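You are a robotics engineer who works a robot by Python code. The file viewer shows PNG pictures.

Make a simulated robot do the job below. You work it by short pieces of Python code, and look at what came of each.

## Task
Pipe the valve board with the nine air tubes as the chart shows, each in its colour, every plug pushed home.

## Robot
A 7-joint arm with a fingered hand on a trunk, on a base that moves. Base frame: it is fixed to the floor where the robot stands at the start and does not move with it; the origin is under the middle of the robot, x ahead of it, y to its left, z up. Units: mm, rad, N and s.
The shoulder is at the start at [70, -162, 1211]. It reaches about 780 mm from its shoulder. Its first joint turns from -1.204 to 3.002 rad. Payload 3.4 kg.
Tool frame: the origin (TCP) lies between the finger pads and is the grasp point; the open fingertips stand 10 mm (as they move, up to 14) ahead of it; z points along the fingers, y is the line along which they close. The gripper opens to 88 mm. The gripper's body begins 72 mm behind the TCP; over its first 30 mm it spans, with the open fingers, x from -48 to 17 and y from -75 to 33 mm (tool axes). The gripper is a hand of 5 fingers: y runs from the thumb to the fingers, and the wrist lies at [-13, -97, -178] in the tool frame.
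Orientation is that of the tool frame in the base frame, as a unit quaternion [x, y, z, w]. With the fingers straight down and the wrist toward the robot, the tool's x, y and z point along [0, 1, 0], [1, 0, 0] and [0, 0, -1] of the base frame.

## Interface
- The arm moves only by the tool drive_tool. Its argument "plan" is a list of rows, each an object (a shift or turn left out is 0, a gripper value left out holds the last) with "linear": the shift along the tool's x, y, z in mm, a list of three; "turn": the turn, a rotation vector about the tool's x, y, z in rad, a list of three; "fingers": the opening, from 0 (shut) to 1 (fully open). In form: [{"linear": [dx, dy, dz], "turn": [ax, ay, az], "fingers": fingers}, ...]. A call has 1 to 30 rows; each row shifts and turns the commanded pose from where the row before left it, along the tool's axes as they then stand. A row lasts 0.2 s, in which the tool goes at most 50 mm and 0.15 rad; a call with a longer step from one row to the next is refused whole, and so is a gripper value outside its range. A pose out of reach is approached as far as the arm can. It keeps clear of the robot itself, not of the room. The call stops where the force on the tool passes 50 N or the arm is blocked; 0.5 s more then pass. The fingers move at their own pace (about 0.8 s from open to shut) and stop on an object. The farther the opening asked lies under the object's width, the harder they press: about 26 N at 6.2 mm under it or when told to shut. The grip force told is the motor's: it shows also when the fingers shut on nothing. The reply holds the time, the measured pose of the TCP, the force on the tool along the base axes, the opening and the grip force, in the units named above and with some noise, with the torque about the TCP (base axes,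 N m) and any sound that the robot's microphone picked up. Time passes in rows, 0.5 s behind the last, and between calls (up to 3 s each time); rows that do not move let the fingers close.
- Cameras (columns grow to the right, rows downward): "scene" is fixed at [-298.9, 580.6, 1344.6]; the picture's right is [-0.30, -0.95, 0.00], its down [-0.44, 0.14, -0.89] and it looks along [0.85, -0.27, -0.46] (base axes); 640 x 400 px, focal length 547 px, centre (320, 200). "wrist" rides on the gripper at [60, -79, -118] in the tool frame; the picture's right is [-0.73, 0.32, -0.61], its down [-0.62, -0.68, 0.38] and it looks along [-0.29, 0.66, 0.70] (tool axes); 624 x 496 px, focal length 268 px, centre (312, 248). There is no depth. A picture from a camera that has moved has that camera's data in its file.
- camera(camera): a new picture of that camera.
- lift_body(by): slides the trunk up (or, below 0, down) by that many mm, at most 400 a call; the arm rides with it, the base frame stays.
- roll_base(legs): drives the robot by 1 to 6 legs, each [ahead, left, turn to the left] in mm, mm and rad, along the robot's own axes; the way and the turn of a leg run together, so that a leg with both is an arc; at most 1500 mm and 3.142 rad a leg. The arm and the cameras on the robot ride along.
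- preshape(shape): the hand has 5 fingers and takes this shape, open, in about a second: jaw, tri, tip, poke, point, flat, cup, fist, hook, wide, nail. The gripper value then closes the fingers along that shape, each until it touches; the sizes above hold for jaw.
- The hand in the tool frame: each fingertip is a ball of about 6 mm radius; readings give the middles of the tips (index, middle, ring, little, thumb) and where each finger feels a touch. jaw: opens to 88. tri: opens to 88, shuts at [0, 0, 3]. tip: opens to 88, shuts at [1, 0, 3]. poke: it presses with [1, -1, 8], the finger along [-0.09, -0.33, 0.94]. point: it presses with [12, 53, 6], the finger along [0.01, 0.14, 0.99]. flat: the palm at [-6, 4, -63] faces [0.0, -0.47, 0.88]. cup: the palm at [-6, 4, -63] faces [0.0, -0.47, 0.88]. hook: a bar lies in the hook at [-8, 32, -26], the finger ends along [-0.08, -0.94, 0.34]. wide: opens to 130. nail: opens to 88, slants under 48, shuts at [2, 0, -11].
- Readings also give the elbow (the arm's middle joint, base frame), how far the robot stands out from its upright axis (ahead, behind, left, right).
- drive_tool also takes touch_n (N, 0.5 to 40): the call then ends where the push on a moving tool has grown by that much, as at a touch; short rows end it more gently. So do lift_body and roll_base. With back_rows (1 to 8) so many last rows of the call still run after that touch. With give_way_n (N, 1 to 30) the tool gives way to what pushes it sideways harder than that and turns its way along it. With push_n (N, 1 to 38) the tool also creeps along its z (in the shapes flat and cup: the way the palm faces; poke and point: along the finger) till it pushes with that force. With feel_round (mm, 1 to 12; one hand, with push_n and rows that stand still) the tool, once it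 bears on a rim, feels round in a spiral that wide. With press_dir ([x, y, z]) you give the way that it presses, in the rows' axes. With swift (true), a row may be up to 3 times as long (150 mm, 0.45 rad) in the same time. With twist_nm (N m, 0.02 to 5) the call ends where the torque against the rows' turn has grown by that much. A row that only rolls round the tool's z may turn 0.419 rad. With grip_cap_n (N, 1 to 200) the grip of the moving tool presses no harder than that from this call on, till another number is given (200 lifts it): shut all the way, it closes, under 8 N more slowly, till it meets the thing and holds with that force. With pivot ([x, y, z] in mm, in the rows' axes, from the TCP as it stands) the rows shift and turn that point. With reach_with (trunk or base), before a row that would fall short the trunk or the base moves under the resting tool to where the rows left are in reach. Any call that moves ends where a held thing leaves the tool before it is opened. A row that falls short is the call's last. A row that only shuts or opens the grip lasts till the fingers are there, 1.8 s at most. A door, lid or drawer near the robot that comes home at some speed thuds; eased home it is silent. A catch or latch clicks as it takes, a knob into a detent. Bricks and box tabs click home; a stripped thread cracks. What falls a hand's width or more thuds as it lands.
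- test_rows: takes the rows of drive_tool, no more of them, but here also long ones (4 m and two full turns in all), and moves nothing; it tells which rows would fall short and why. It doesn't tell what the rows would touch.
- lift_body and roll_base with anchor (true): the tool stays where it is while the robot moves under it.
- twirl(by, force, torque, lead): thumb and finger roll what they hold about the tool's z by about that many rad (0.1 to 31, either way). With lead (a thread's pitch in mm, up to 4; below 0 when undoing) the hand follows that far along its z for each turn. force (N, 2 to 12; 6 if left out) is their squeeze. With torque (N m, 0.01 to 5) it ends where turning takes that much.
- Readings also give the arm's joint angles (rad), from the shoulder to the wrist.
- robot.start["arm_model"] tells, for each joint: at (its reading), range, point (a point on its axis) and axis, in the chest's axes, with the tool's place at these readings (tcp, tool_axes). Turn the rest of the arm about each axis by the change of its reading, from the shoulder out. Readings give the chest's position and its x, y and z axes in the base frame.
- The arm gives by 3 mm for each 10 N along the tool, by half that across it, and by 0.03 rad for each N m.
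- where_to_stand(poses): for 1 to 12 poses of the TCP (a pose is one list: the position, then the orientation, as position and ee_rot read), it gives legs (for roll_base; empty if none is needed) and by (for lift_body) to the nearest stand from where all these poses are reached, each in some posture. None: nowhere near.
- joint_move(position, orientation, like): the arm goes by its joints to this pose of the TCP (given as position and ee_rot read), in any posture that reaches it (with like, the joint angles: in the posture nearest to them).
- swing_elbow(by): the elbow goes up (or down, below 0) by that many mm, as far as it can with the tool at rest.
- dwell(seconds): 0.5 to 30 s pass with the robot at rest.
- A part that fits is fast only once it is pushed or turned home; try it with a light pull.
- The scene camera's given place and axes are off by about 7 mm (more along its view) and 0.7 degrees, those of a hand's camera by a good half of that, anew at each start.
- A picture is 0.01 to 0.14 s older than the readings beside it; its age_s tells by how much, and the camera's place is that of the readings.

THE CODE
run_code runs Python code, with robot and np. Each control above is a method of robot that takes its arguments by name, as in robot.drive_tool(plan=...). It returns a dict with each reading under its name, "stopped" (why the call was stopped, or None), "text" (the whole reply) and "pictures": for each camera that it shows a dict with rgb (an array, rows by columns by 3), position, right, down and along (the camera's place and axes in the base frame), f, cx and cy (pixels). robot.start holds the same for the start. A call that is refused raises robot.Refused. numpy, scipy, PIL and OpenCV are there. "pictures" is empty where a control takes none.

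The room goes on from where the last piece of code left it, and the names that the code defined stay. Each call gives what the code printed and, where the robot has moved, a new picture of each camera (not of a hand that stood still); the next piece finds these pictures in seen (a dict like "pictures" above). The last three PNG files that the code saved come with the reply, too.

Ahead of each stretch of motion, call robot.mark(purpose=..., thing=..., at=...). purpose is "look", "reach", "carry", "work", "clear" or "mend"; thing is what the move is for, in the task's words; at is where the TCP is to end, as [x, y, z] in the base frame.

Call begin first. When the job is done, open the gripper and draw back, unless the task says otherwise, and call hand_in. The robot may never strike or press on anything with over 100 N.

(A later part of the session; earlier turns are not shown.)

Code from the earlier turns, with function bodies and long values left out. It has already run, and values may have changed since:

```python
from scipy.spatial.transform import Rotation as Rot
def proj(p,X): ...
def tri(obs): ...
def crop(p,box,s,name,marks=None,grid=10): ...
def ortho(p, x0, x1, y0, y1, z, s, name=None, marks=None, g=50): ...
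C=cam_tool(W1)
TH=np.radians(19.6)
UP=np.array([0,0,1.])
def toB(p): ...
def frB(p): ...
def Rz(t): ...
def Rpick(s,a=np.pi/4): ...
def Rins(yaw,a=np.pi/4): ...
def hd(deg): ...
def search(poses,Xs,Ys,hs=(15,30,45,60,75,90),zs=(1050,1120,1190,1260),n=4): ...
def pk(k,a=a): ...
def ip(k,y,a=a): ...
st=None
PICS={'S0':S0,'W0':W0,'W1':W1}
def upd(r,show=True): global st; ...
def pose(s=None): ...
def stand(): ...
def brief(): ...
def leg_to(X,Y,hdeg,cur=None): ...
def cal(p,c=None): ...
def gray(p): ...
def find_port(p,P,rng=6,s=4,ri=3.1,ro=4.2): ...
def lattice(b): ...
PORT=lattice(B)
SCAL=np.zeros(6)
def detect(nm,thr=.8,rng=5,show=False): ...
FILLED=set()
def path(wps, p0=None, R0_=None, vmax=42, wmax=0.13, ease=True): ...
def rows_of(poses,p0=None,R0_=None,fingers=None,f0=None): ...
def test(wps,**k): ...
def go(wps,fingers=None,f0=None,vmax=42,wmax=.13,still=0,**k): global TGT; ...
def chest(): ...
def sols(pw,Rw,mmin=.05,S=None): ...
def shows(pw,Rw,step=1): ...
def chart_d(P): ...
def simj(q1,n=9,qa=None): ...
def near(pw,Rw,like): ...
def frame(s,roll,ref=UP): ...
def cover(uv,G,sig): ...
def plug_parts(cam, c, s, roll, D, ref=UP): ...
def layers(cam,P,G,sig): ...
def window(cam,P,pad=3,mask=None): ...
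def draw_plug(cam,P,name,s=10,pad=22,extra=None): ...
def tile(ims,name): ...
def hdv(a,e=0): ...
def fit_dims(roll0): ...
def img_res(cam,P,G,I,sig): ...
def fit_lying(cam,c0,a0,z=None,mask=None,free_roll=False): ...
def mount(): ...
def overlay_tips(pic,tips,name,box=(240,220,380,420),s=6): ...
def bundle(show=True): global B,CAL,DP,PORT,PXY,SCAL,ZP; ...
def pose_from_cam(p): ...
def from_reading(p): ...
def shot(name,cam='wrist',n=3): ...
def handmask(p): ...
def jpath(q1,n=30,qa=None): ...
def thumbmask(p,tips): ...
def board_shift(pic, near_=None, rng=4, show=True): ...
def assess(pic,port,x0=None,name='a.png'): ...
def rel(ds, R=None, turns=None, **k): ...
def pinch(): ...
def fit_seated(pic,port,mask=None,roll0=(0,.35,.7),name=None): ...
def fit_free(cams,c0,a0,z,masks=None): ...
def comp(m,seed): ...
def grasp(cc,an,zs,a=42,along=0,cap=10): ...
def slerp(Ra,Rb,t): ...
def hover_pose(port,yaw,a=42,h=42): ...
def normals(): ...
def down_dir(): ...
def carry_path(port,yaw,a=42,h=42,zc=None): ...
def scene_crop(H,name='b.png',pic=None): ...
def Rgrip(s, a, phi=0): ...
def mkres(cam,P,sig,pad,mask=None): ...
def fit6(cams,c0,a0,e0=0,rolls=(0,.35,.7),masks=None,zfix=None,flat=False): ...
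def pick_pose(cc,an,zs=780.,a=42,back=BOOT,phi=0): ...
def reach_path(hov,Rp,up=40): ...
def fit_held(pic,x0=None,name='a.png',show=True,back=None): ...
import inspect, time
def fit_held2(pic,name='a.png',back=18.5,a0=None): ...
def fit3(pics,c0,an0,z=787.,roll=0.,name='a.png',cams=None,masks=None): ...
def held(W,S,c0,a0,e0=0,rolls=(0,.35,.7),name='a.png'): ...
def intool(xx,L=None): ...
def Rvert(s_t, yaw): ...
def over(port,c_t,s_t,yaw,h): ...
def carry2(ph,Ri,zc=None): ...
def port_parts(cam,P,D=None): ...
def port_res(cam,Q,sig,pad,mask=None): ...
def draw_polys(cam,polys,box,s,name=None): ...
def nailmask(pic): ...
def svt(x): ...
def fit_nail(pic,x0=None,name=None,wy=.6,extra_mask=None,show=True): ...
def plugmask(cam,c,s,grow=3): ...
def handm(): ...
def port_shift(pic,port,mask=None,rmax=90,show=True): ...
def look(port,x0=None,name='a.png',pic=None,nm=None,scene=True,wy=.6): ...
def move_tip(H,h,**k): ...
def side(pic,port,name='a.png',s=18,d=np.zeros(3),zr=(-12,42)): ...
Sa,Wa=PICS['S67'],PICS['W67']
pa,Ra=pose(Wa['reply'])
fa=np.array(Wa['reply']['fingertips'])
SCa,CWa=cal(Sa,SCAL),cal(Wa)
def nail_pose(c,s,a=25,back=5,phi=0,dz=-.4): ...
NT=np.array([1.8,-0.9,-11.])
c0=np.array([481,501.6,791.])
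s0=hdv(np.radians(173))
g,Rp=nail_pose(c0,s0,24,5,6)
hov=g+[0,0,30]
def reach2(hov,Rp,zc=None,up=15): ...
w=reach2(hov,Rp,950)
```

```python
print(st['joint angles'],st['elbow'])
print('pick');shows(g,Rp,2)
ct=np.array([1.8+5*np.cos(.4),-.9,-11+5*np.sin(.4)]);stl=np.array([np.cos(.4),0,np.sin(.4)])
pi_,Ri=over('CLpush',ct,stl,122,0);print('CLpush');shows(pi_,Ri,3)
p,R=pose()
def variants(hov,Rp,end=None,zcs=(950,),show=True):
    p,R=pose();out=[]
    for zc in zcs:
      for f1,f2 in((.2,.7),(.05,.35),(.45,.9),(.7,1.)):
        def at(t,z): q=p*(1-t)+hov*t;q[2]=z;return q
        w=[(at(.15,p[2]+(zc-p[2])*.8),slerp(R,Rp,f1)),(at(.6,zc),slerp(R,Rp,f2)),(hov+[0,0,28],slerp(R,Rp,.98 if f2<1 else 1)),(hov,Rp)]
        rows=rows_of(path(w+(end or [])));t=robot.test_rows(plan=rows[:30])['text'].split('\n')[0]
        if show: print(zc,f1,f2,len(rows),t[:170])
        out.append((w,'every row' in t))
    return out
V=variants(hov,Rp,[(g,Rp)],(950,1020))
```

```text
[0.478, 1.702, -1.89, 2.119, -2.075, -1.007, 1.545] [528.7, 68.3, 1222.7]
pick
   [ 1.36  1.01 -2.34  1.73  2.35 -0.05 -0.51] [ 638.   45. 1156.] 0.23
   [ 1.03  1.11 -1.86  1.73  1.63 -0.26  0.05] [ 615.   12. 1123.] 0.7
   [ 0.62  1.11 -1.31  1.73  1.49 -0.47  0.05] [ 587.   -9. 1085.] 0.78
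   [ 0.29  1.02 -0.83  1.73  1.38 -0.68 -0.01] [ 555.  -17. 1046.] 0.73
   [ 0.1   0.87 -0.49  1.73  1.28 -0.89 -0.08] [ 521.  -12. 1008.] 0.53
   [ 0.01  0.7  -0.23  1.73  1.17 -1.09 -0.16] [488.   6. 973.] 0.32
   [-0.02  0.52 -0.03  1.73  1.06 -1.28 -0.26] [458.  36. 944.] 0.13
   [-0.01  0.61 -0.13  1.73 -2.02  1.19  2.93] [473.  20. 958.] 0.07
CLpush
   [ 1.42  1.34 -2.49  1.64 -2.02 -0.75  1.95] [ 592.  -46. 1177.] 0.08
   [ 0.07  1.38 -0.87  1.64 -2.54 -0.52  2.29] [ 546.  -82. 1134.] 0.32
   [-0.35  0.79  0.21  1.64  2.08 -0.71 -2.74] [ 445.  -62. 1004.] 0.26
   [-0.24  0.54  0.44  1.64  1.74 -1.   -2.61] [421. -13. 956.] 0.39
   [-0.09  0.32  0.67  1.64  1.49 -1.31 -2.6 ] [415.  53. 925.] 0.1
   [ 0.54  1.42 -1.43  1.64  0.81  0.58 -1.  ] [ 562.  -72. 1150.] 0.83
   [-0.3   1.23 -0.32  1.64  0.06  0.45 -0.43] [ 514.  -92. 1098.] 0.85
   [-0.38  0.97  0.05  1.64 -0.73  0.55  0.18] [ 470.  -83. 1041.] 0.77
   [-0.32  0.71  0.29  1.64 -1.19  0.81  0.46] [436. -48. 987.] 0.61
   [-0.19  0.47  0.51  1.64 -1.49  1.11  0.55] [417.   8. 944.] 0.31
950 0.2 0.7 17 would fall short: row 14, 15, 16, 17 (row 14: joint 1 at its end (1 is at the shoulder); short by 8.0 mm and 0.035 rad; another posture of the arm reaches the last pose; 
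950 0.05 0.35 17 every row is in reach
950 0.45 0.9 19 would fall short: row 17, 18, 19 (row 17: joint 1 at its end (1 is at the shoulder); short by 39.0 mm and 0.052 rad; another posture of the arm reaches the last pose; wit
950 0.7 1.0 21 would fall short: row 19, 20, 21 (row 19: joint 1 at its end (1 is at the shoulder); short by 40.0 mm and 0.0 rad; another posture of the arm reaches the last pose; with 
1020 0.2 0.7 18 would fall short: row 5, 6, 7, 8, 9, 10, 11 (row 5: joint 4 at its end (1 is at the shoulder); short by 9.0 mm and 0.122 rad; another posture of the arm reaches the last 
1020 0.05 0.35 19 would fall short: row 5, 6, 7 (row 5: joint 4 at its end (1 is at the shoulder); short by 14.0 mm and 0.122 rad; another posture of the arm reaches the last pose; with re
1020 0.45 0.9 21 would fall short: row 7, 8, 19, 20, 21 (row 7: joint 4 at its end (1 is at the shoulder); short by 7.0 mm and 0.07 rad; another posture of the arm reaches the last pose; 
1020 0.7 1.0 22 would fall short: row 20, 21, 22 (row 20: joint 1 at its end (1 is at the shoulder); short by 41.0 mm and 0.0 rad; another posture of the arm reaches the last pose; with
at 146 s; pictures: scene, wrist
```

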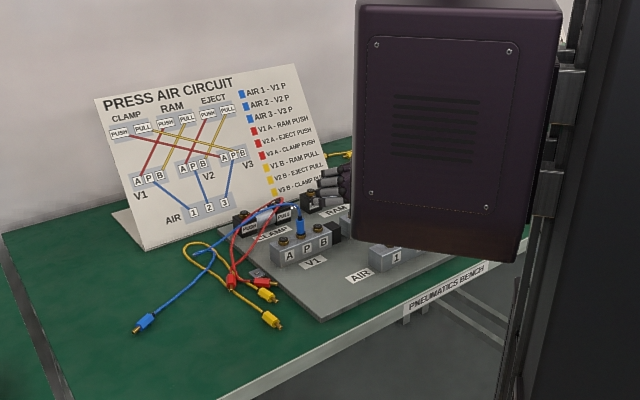

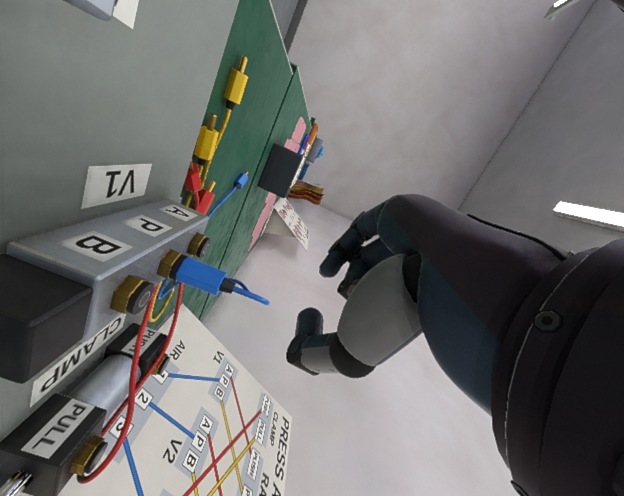

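```python
def hand_spheres(op=6.):
    S_=[((2,9+op,-11),6.3,'itip'),((2,24+op,-12),7.3,'iDIP'),((3,38+op*.7,-29),8,'iPIP'),((6,33,-47),8,'iprox'),((9,27,-66),11,'iMCP'),
        ((1.5,-14-op,-11),6.5,'ttip'),((1,-31-op,-17),8.3,'tIP'),((-2,-37-op*.7,-40),11,'tMP'),((-2,-42,-62),16,'tbase'),((-5,-50,-90),22,'thenar'),
        ((-7.5,0,-29),7,'mDIP'),((-7.5,22,-25),8,'mPIP'),((-22,20,-31),8,'rPIP'),((-36,17,-39),7.5,'lPIP'),((-38,20,-72),10,'lMCP'),
        ((-5,0,-85),24,'palm1'),((-25,0,-88),23,'palm2'),((-12,-35,-115),32,'palm3'),((-13,-65,-145),38,'cuff'),((-13,-97,-178),48,'wrist'),((62,-84,-123),24,'cam')]
    return np.array([s[0] for s in S_],float),np.array([s[1] for s in S_],float),[s[2] for s in S_]
PB={k:toB(v) for k,v in PORT.items()}
def boxes():
    B=[('table',[402,-700,700],[1200,700,780]),('board',[450,-246,780],[800,246.5,792])]
    for v in'123': B.append(('V'+v,[604,PB['V%sB'%v][1]-52,790],[638,PB['V%sA'%v][1]+20,828]))
    for c in('CL','RAM','EJ'): B.append((c,[734,PB[c+'pull'][1]-20,790],[768,PB[c+'push'][1]+20,828]))
    B.append(('AIR',[484,-90,790],[518,84,828]))
    for k,P in PB.items(): B.append((k,P+[-8.5,-8.5,-10],P+[8.5,8.5,27 if k in FILLED else 0]))
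    for k in FILLED: B.append((k+'boot',PB[k]+[-4,-4,0],PB[k]+[4,4,45]))
    return [b[0] for b in B],np.array([b[1] for b in B],float),np.array([b[2] for b in B],float)
def clear(poses,op=6.,skip=(),n=4,show=True):
    Hs,Hr,Hn=hand_spheres(op);Bn,lo,hi=boxes();res={}
    for i,(p,R) in enumerate(poses):
        Wd=p+Hs@R.T;Xb=Wd@Rz(TH);D=np.linalg.norm(np.maximum(np.maximum(lo[None]-Xb[:,None],Xb[:,None]-hi[None]),0),axis=2)-Hr[:,None]
        D=np.concatenate([D,(chart_d(Wd)-Hr)[:,None]],1)
        for j,b in enumerate(Bn+['chart']):
            if b in skip: continue
            h=D[:,j].argmin()
            if b not in res or D[h,j]<res[b][0]: res[b]=(round(float(D[h,j]),1),b,Hn[h],i)
    o=sorted(res.values())
    if show: print('  clearance',o[:n])
    return o[0][0]
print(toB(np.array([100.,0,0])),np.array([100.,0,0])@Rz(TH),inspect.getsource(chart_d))
w=V[1][0];clear(path(w));clear([(g,Rp)])
clear([pose(PICS['W73']['reply'])],op=-1,skip=('V1P','V1Pboot'))
```

```text
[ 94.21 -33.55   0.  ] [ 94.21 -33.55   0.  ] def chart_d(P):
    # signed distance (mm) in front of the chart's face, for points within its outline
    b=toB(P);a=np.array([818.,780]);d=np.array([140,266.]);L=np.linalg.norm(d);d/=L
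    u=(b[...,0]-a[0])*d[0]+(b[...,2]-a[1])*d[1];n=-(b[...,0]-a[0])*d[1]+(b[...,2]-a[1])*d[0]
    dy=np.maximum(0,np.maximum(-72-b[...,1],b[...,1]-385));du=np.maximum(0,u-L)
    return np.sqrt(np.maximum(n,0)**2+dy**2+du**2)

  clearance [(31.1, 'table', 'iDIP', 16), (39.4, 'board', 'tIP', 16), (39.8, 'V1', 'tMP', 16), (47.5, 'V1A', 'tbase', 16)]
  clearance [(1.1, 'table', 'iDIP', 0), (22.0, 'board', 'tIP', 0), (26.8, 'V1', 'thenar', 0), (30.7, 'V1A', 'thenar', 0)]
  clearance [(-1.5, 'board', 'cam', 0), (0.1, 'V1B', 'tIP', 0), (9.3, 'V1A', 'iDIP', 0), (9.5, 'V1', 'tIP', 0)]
at 146 s; pictures: none, as the robot has not moved
```

```python
robot.mark(purpose='reach',thing='red tube plug',at=g.tolist())
r=go(w,fingers=.25)
W=shot('W75');S=shot('S75','scene',6);print(st['fingertips'],st.get('touch'))
ortho(cal(W),400,560,400,560,788,6,'a.png',g=20);
```

```text
t 150.7 stop None p [485.1 500.7 808.4] F [-0.1, -0.5, -0.2] open 23.0 grip 0.0 q [ 0.74  1.17 -1.4   1.82  1.48 -0.48  0.13] marg 0.69
  err [ 2.  -0.4 -1.4] [-2.  2.  3.]
[[1.6, 16.2, -10.9], [-7.0, -3.0, -40.1], [-21.6, -6.2, -46.3], [-30.9, -7.2, -51.8], [2.5, -16.9, -12.1]] None
at 151 s; pictures: scene, wrist, a.png
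```

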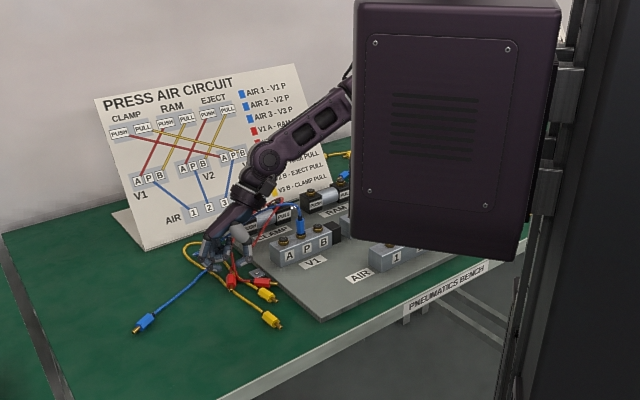

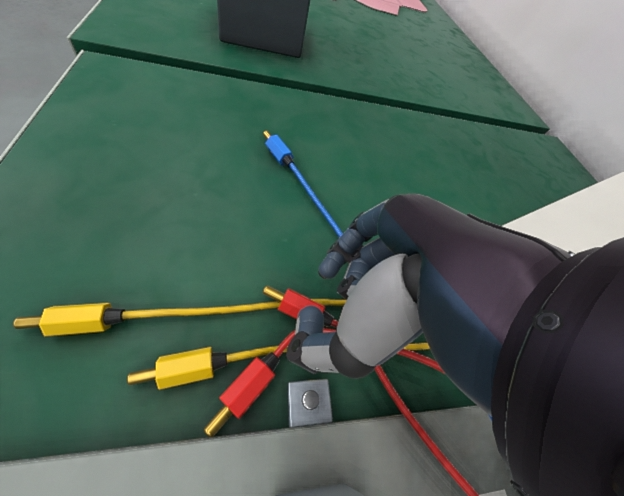

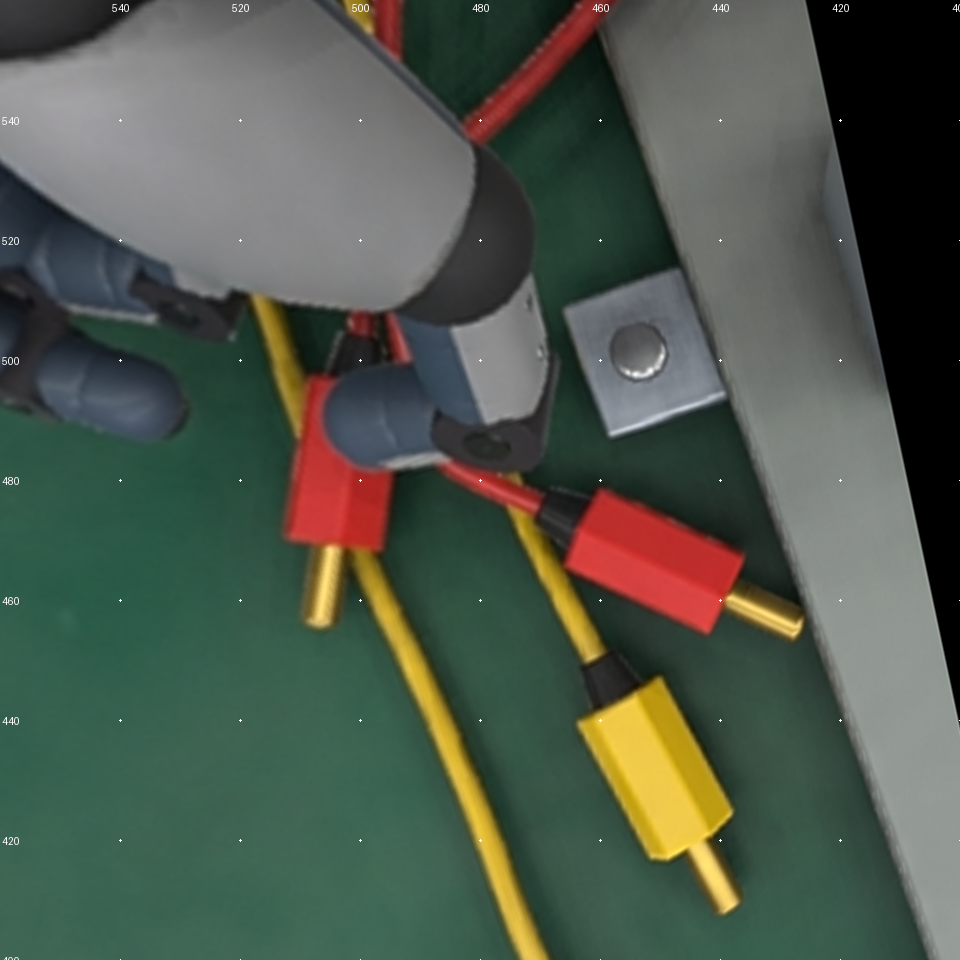

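```python
def held(W,S,c0,a0,e0=0,rolls=(0,.35,.7),name='a.png',smask=None):
    tm=nailmask(W);cams=[cal(W)]+([cal(S,SCAL)] if S is not None else [])
    xx,Ps=fit6(cams,c0,a0,e0,rolls=rolls,masks=[tm,smask])
    p,R=pose(W['reply']);f=np.array(W['reply']['fingertips']);s=hdv(xx[3],xx[4]);d=p+R@(f[0]+f[4])/2-xx[:3];u=np.cross(R[:,1],s);st_=R.T@s
    print('c',xx[:3].round(1),'ang',np.degrees(xx[3:]).round(1),'pinch: along',(d@s).round(1),'lat',(d@R[:,1]).round(1),'toward palm',(d@u).round(1),'| a',np.degrees(np.arctan2(st_[2],st_[0])).round(1),'side',np.degrees(np.arcsin(st_[1])).round(1))
    if name: tile([draw_plug(c_,P_,None,pad=60 if i==0 else 24).resize((560,560)) for i,(c_,P_) in enumerate(zip(cams,Ps))],name)
    return xx
xx=held(W,S,[481,501.6,791],np.radians(173),0)
x1=held(W,S,[466,451,789],np.radians(245),0,name='b.png')
crop(S,(200,240,300,320),10,'c.png')
```

```text
costs [(np.float64(14.9), np.float64(-4.0)), (np.float64(18.2), np.float64(17.0)), (np.float64(14.7), np.float64(56.0))]
c [482.3 501.5 791.1] ang [171.6  -0.9  55.9] pinch: along -6.1 lat -2.7 toward palm 28.4 | a 24.8 side 1.7
  costs [(np.float64(14.6), np.float64(19.0)), (np.float64(14.6), np.float64(19.0)), (np.float64(14.4), np.float64(37.0))]
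c [466.7 450.5 788.4] ang [245.2  -2.   36.9] pinch: along -56.0 lat 49.2 toward palm 9.3 | a 48.0 side -70.2
at 151 s; pictures: a.png, b.png, c.png
```

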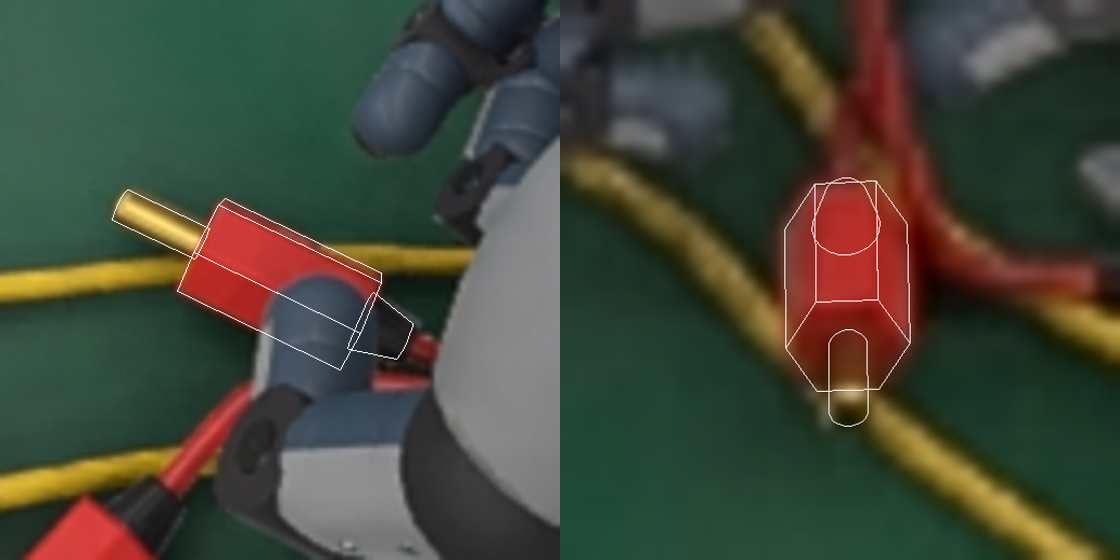

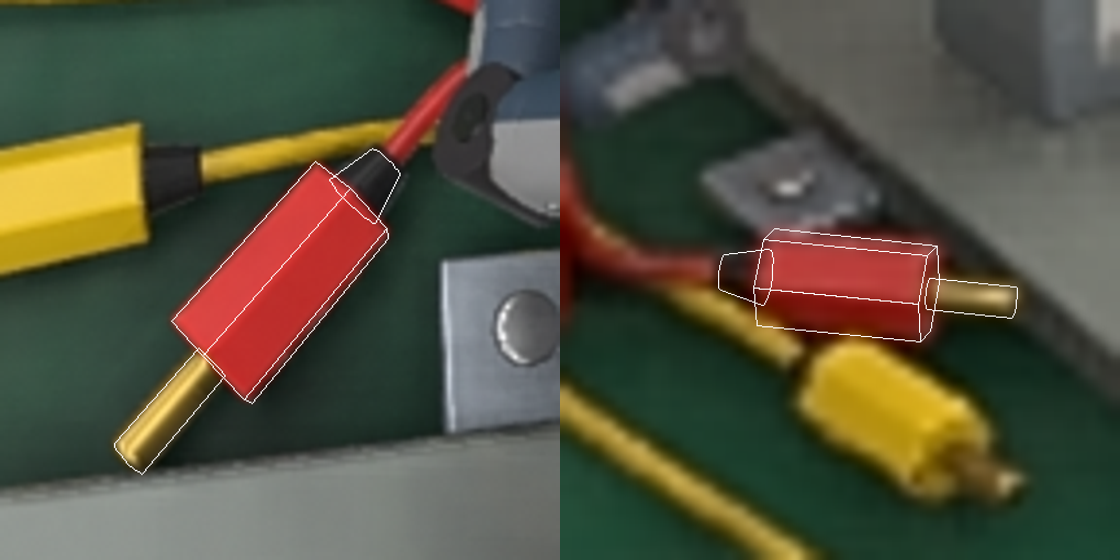

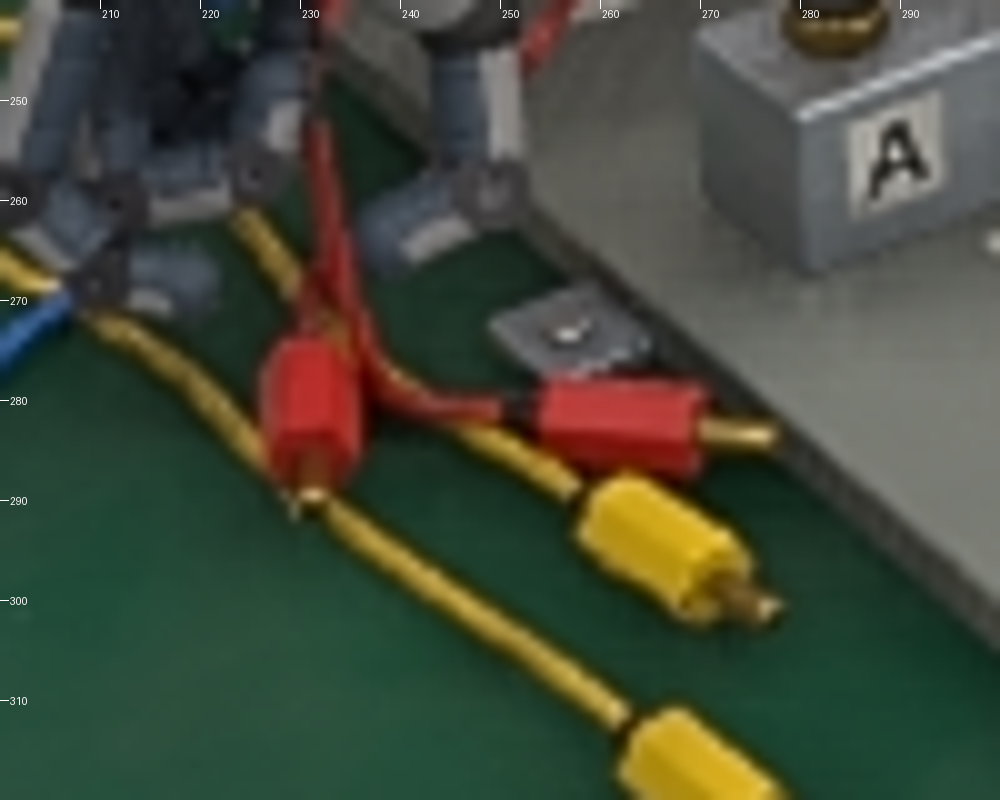

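```python
c0=xx[:3];s0=hdv(xx[3])
g,Rp=nail_pose(c0,s0,24,6,5,dz=-.3)
r=go([(g+[0,0,10],Rp),(g,Rp)],vmax=12,wmax=.06,touch_n=3)
normals();print(st.get('touch'),pinch())
W=shot('W76');S=shot('S76','scene',6)
xx=held(W,S,xx[:3],xx[3],xx[4],rolls=(0,.5))
crop(S,(200,240,300,320),10,'b.png')
```

```text
t 152.2 stop None p [485.2 500.7 781.4] F [0.0, -0.7, -0.6] open 23.0 grip 0.2 q [ 0.69  1.13 -1.41  1.75  1.47 -0.4   0.11] marg 0.76
  err [-0.3 -0.3  1.4] [-3.  6. -1.]
  no touch
None [488.14 500.96 792.71]
  costs [(np.float64(10.9), np.float64(-6.0)), (np.float64(11.0), np.float64(54.0))]
c [483.1 501.2 790.2] ang [172.2  -0.1  -6.3] pinch: along -5.1 lat 0.2 toward palm 2.5 | a 24.4 side -0.6
at 152 s; pictures: scene, wrist, a.png, b.png
```

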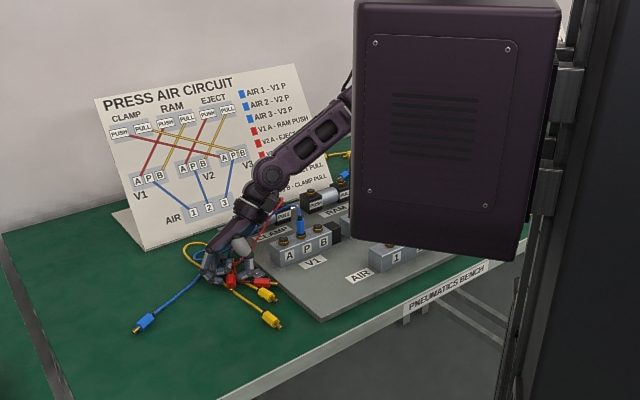

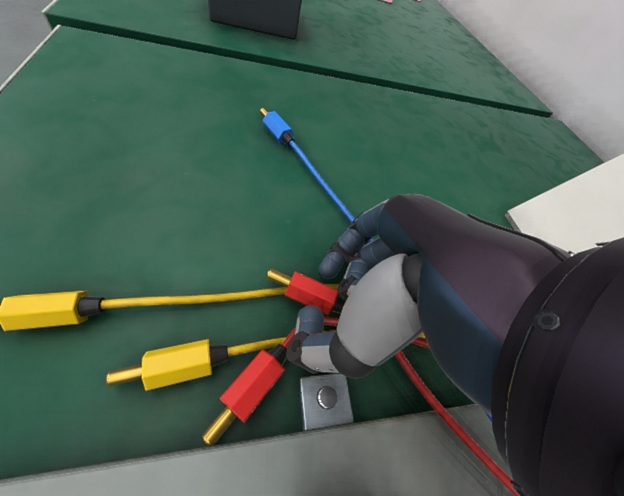

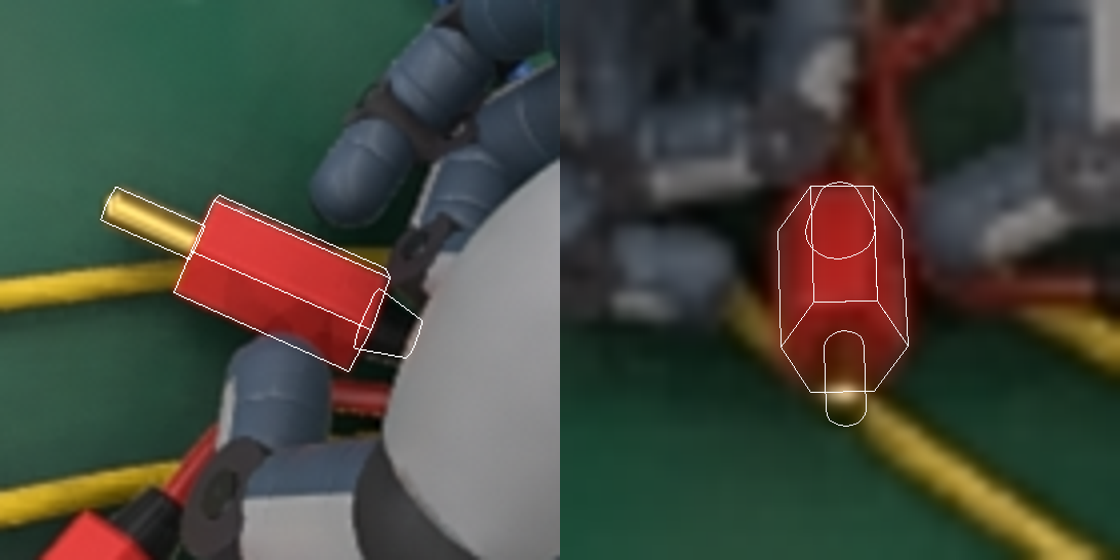

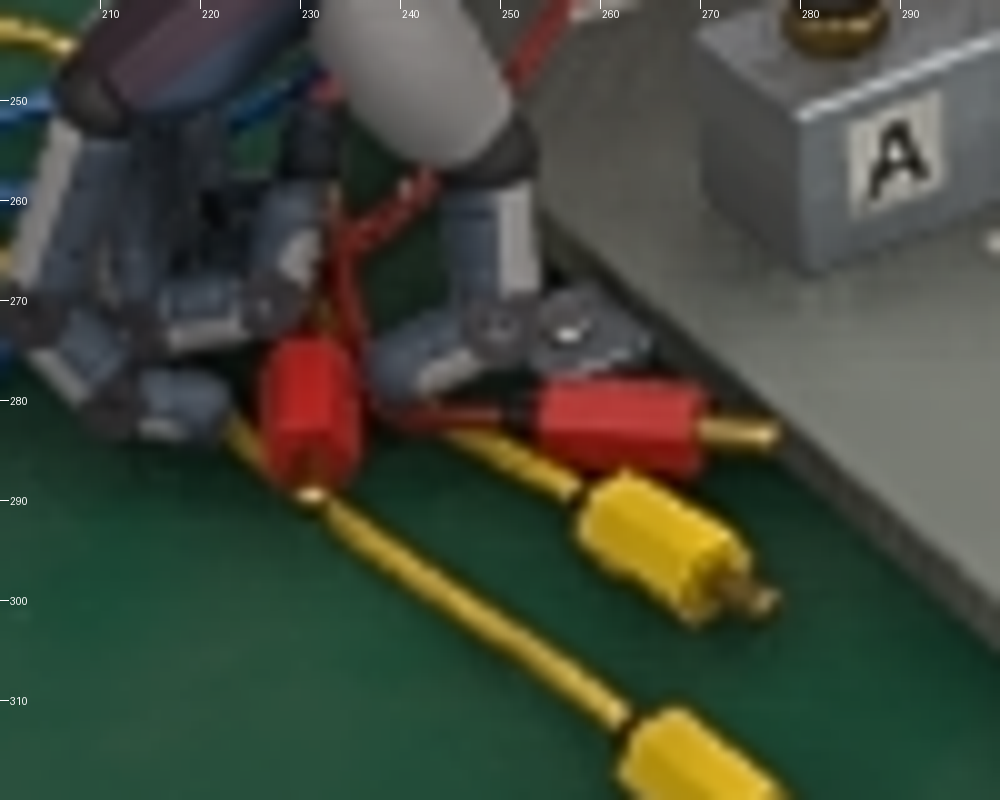

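```python
g,Rp=nail_pose(xx[:3],hdv(xx[3]),24,5.5,1,dz=-.4)
g=g-[0,0,.7]
r=go([(g,Rp)],vmax=12,wmax=.1)
print(st.get('touch'),pinch())
r=upd(robot.drive_tool(plan=[{'linear':[0,0,0],'fingers':0}]+[{'linear':[0,0,0]}],grip_cap_n=5))
print(pinch(),st['fingertips']);normals()
W=shot('W77');S=shot('S77','scene',6)
xx=held(W,S,xx[:3],xx[3],xx[4],rolls=(0,.5))
```

```text
t 152.8 stop None p [486.5 501.4 778.6] F [-0.5, -0.9, 0.7] open 23.0 grip 0.1 q [ 0.65  1.13 -1.4   1.74  1.51 -0.31  0.01] marg 0.77
  err [ 0.7 -0.2  0.3] [-0. -6. -4.]
None [489.19 500.86 789.96]
t 154.2 stop None p [485.4 501.3 778.9] F [0.0, -1.1, 2.5] open 8.4 grip 4.9 q [ 0.65  1.13 -1.4   1.74  1.52 -0.31  0.01] marg 0.77
[487.12 497.56 789.78] [[2.8, 8.0, -10.1], [-7.4, -2.9, -42.6], [-20.4, -6.5, -49.4], [-30.4, -6.8, -53.7], [1.8, -15.3, -11.5]]
   index centre [  2.8   8.  -10.1] z 789.1 touch-centre (tool) [ 1.8 -3.4 -0.7] elev 21.0
   thumb centre [  1.8 -15.3 -11.5] z 790.4 touch-centre (tool) [1.3 4.3 1. ] elev -6.0
  costs [(np.float64(9.8), np.float64(-10.0)), (np.float64(10.4), np.float64(50.0))]
c [481.1 499.2 791.9] ang [176.3  -1.4 -10.2] pinch: along -6.1 lat -0.7 toward palm -2.3 | a 25.2 side -4.4
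at 154 s; pictures: scene, wrist, a.png
```

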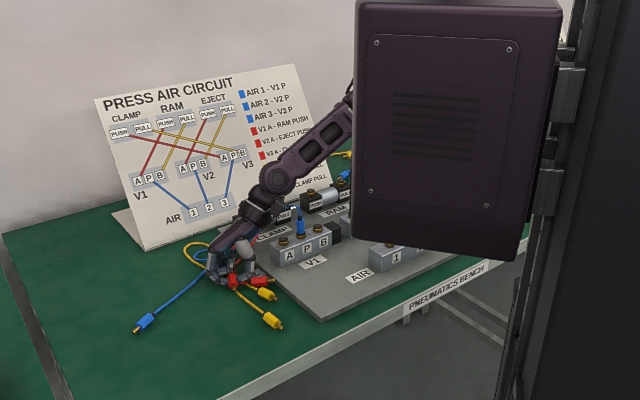

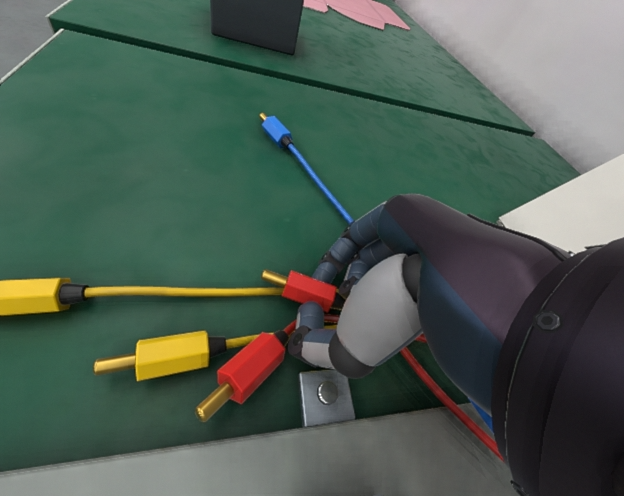

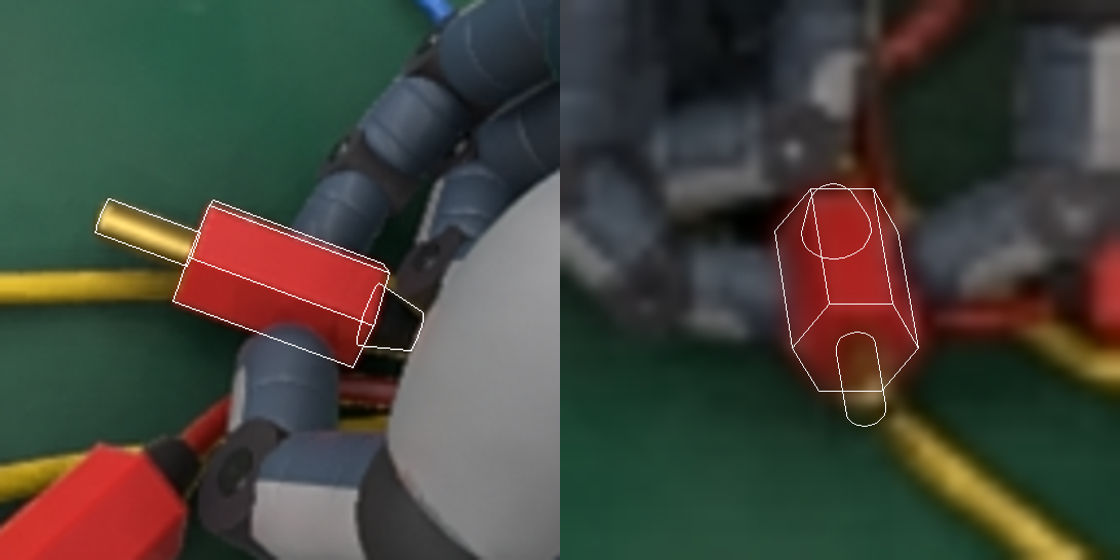

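```python
p,R=pose()
robot.mark(purpose='carry',thing='red tube plug to CLAMP PUSH',at=(PORT['CLpush']+[0,0,20]).tolist())
r=rel([[0,0,4],[0,0,11],[0,0,19],[0,0,27],[0,0,32]],grip_cap_n=12,fingers=0)
normals()
W=shot('W78');xh=fit_nail(W,name='a.png')
```

```text
t 155.7 stop None p [483.8 501.3 810.4] F [-0.7, -0.2, 0.3] open 6.7 grip 11.8 q [ 0.68  1.2  -1.38  1.85  1.42 -0.36  0.14] marg 0.67
  moved [-1.6  0.  31.5] asked [ 0  0 32] None [3.1, 6.6, -10.0] [1.8, -13.7, -10.7]
   index centre [  3.1   6.6 -10. ] z 820.7 touch-centre (tool) [-0.1 -3.1 -1.3] elev 21.0
   thumb centre [  1.8 -13.7 -10.7] z 821.2 touch-centre (tool) [ 1.   2.6 -1.9] elev 38.0
held c [ 8.7 -1.9 -9.9] a 21.4 side -7.0 roll 19.0 ahead 5.7 off [-2.1  1.8] cost [np.float64(9.1), np.float64(9.2), np.float64(9.3), np.float64(9.3)] tips [[33.1, -5.1, -0.3], [32.7, -4.4, 0.6], [32.7, -4.4, 0.6]]
at 156 s; pictures: scene, wrist, a.png
```

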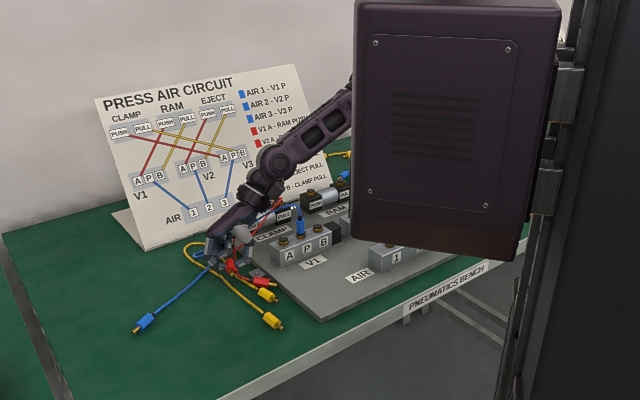

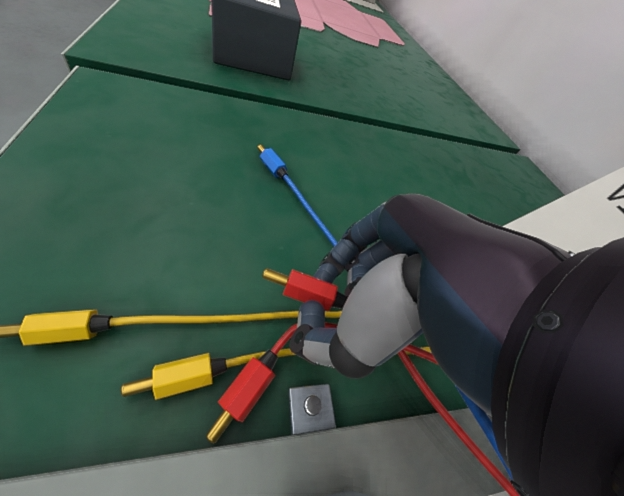

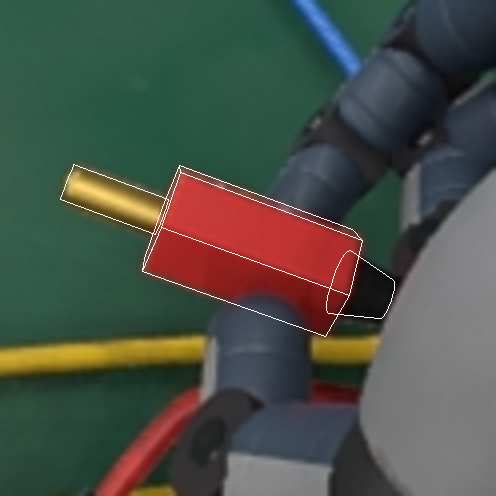

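```python
c_t,s_t=xh[:3],svt(xh)
ph,Ri=over('CLpush',c_t,s_t,122,18);p,R=pose();print(toB(p),toB(ph),toB(ph+Ri@C['position']))
w=[(frB(np.array([615,380,880.])),slerp(R,Ri,.12)),(frB(np.array([650,440,925.])),slerp(R,Ri,.35)),(frB(np.array([715,340,950.])),slerp(R,Ri,.75)),(ph+[0,0,35],Ri),(ph,Ri)]
test(w+[(ph-[0,0,35],Ri)],vmax=38,wmax=.12);clear(path(w),op=0);clear([(ph-[0,0,35],Ri)],op=0,skip=('CLpush',))
```

```text
[623.93 309.96 810.4 ] [760.7  216.31 886.67] [690.7   81.12 862.07]
19 every row is in reach
fingertips at the last pose, as now bent (base frame): [[633.0, 456.0, 853.0], [622.0, 423.0, 875.0], [625.0, 420.0, 890.0], [627.0, 419.0, 901.0], [649.0, 443.0, 852.0]]
  clearance [(34.7, 'RAM', 'cam', 16), (36.3, 'V1Pboot', 'cam', 13), (37.2, 'V1', 'cam', 16), (38.3, 'V2', 'cam', 16)]
  clearance [(12.7, 'board', 'cam', 0), (16.8, 'CL', 'tIP', 0), (19.7, 'CLpull', 'tbase', 0), (22.6, 'RAM', 'cam', 0)]
at 156 s; pictures: scene, wrist
```

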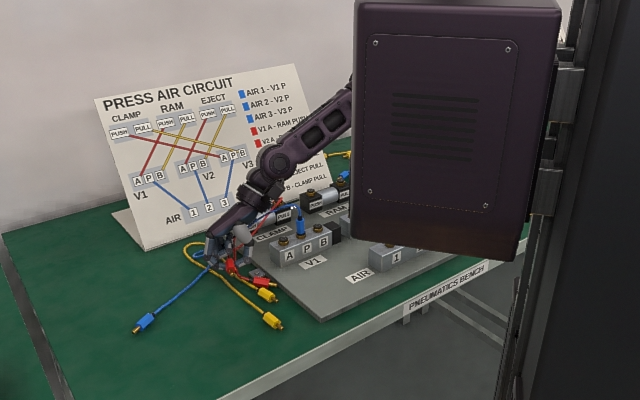

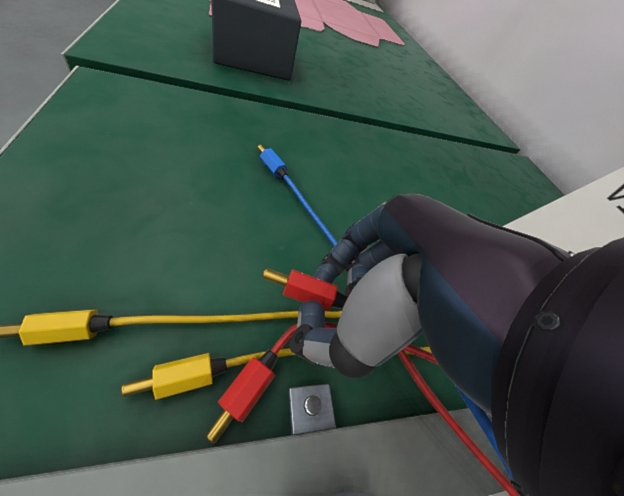

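```python
r=go(w[:2],vmax=34,wmax=.11);normals()
S=shot('S79','scene',6);crop(S,(100,130,360,345),4,'b.png')
```

```text
t 158.2 stop stopped in row 8: the held thing left the tool; the commanded pose is now the measured one p [466.9 633.4 927. ] F [-0.2, -0.3, 0.4] open 0.0 grip 12.0 q [ 0.91  0.97 -1.25  2.07  0.69 -0.73  0.46] marg 0.45
  err [2.2 0.9 2. ] [5. 4. 3.]
  no touch
at 158 s; pictures: scene, wrist, b.png
```

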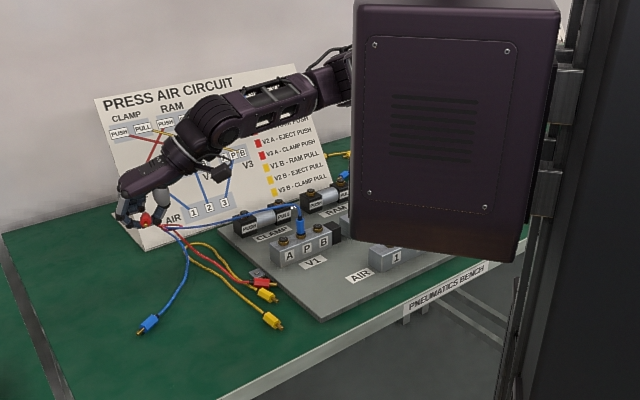

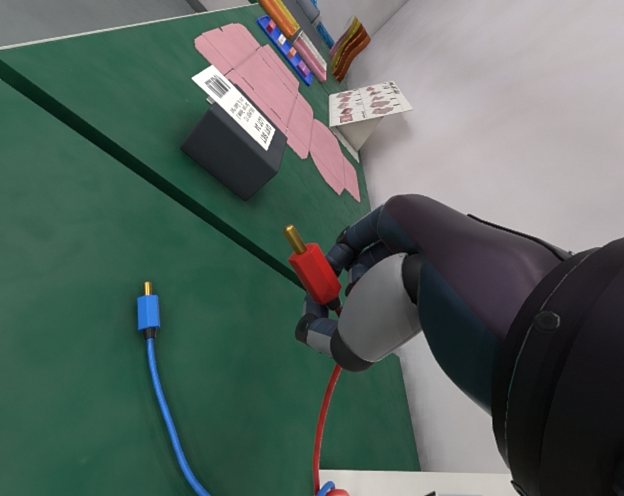

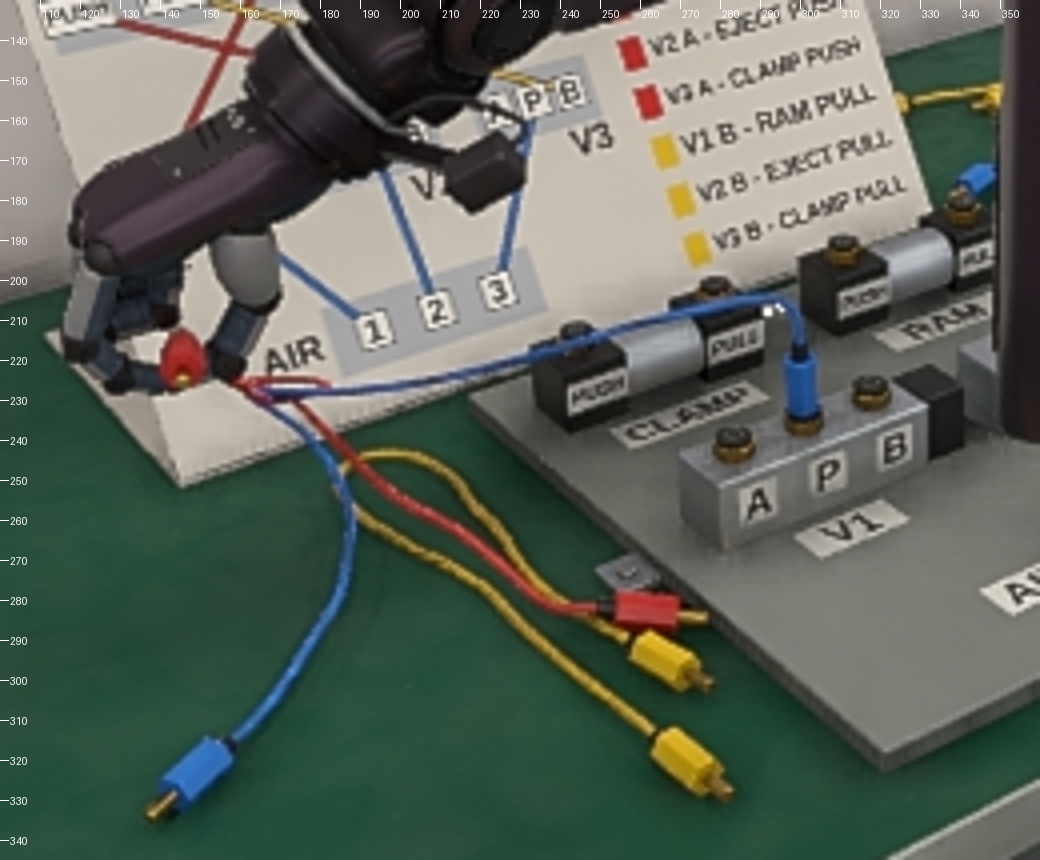

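```python
W=shot('W79');print(st['fingertips'],st.get('touch'),toB(pose()[0]),pose()[1].T@UP)
crop(S,(110,190,230,280),10,'a.png',grid=5);crop(W,(240,200,420,496),4,'b.png')
```

```text
[[4.0, 0.1, -12.4], [-7.4, -2.2, -49.1], [-21.8, -3.7, -55.6], [-30.7, -5.5, -58.8], [1.6, -8.4, -11.7]] None [652.32 440.08 927.  ] [-0.11  0.23 -0.97]
at 158 s; pictures: a.png, b.png
```

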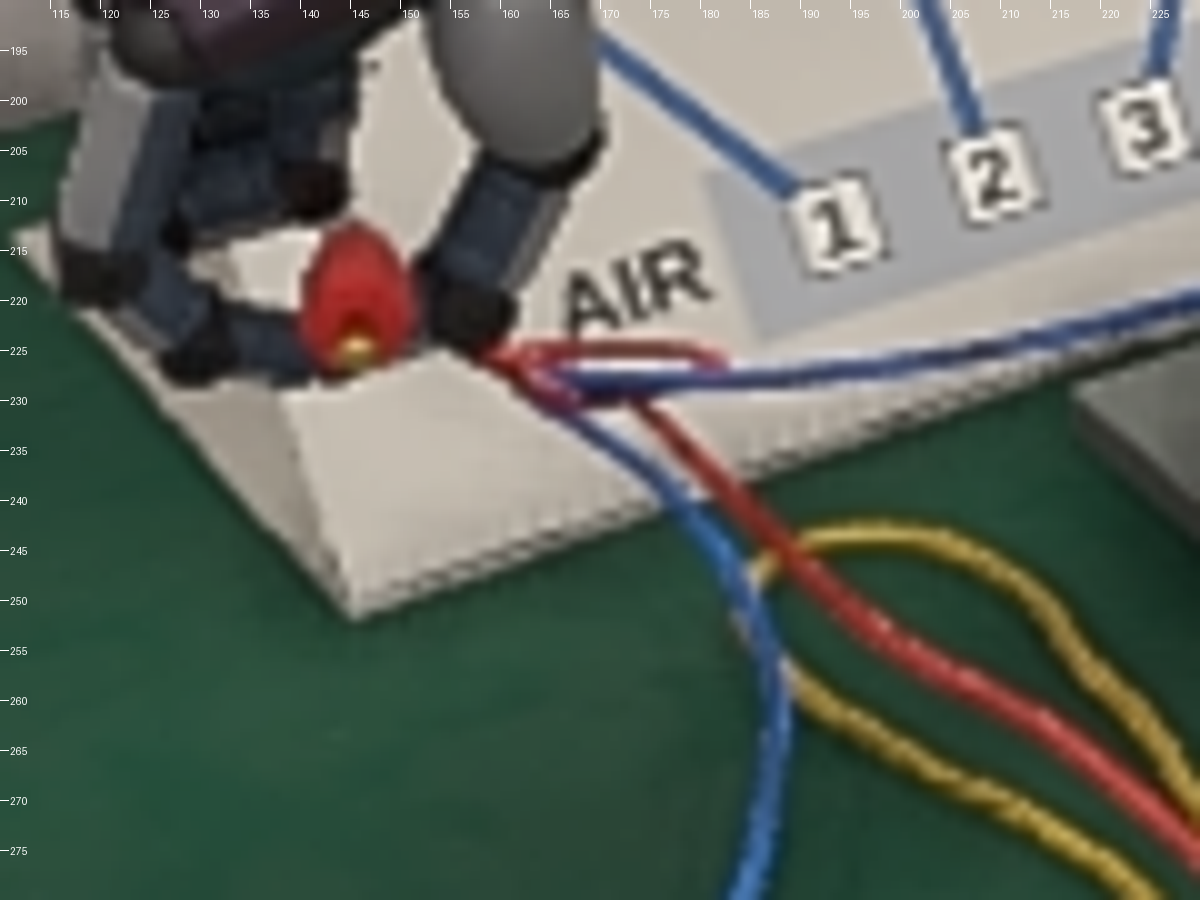

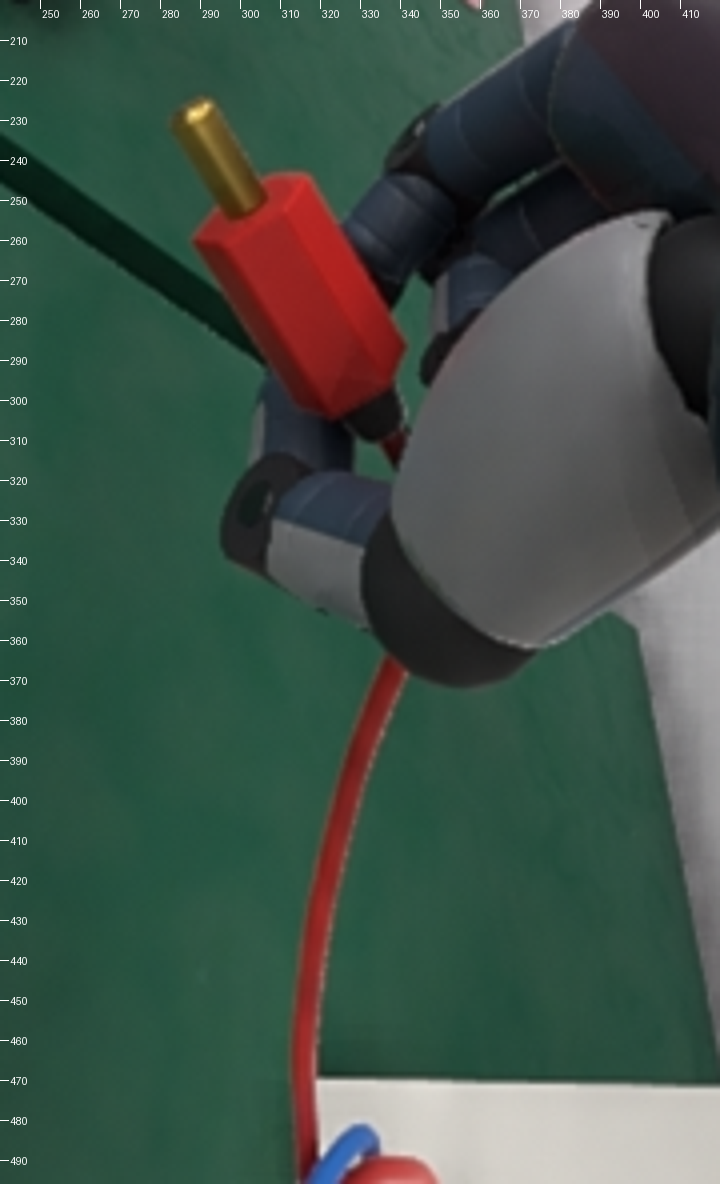

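```python
X,e=tri([(cal(S,SCAL),165,228),(cal(W),325,488)]);print('tangle',toB(X),e)
p,R=pose()
Rp=Rgrip(hdv(np.radians(186)),np.radians(8),0)
g=frB(np.array([572,402,788.5]))-Rp@NT
w=[(frB(np.array([635,430,860.])),slerp(R,Rp,.5)),(g+frB(np.array([28,8,28.])),slerp(R,Rp,.9)),(g+[0,0,6],Rp),(g,Rp)]
test(w,vmax=22,wmax=.06);clear(path(w),op=-6)
robot.mark(purpose='mend',thing='red tube plug',at=g.tolist())
r=go(w,vmax=22,wmax=.06)
W=shot('W80');S=shot('S80','scene',6);crop(S,(100,170,320,345),5,'b.png')
```

```text
tangle [747.23 367.62 859.16] [0.9, 0.9]
10 every row is in reach
fingertips at the last pose, as now bent (base frame): [[402.0, 571.0, 789.0], [418.0, 571.0, 824.0], [434.0, 571.0, 828.0], [443.0, 571.0, 831.0], [405.0, 564.0, 789.0]]
  clearance [(2.0, 'table', 'ttip', 5), (98.9, 'V1', 'wrist', 5), (99.0, 'V1A', 'wrist', 5), (103.4, 'V1Pboot', 'wrist', 5)]
t 160.6 stop None p [402.8 572.5 778.2] F [1.0, 0.3, 0.1] open 0.0 grip 11.8 q [ 0.65  0.86 -1.35  1.89  0.67 -0.66  0.51] marg 0.63
  err [-1.4  1.   0.8] [ 2. -3.  2.]
at 161 s; pictures: scene, wrist, b.png
```

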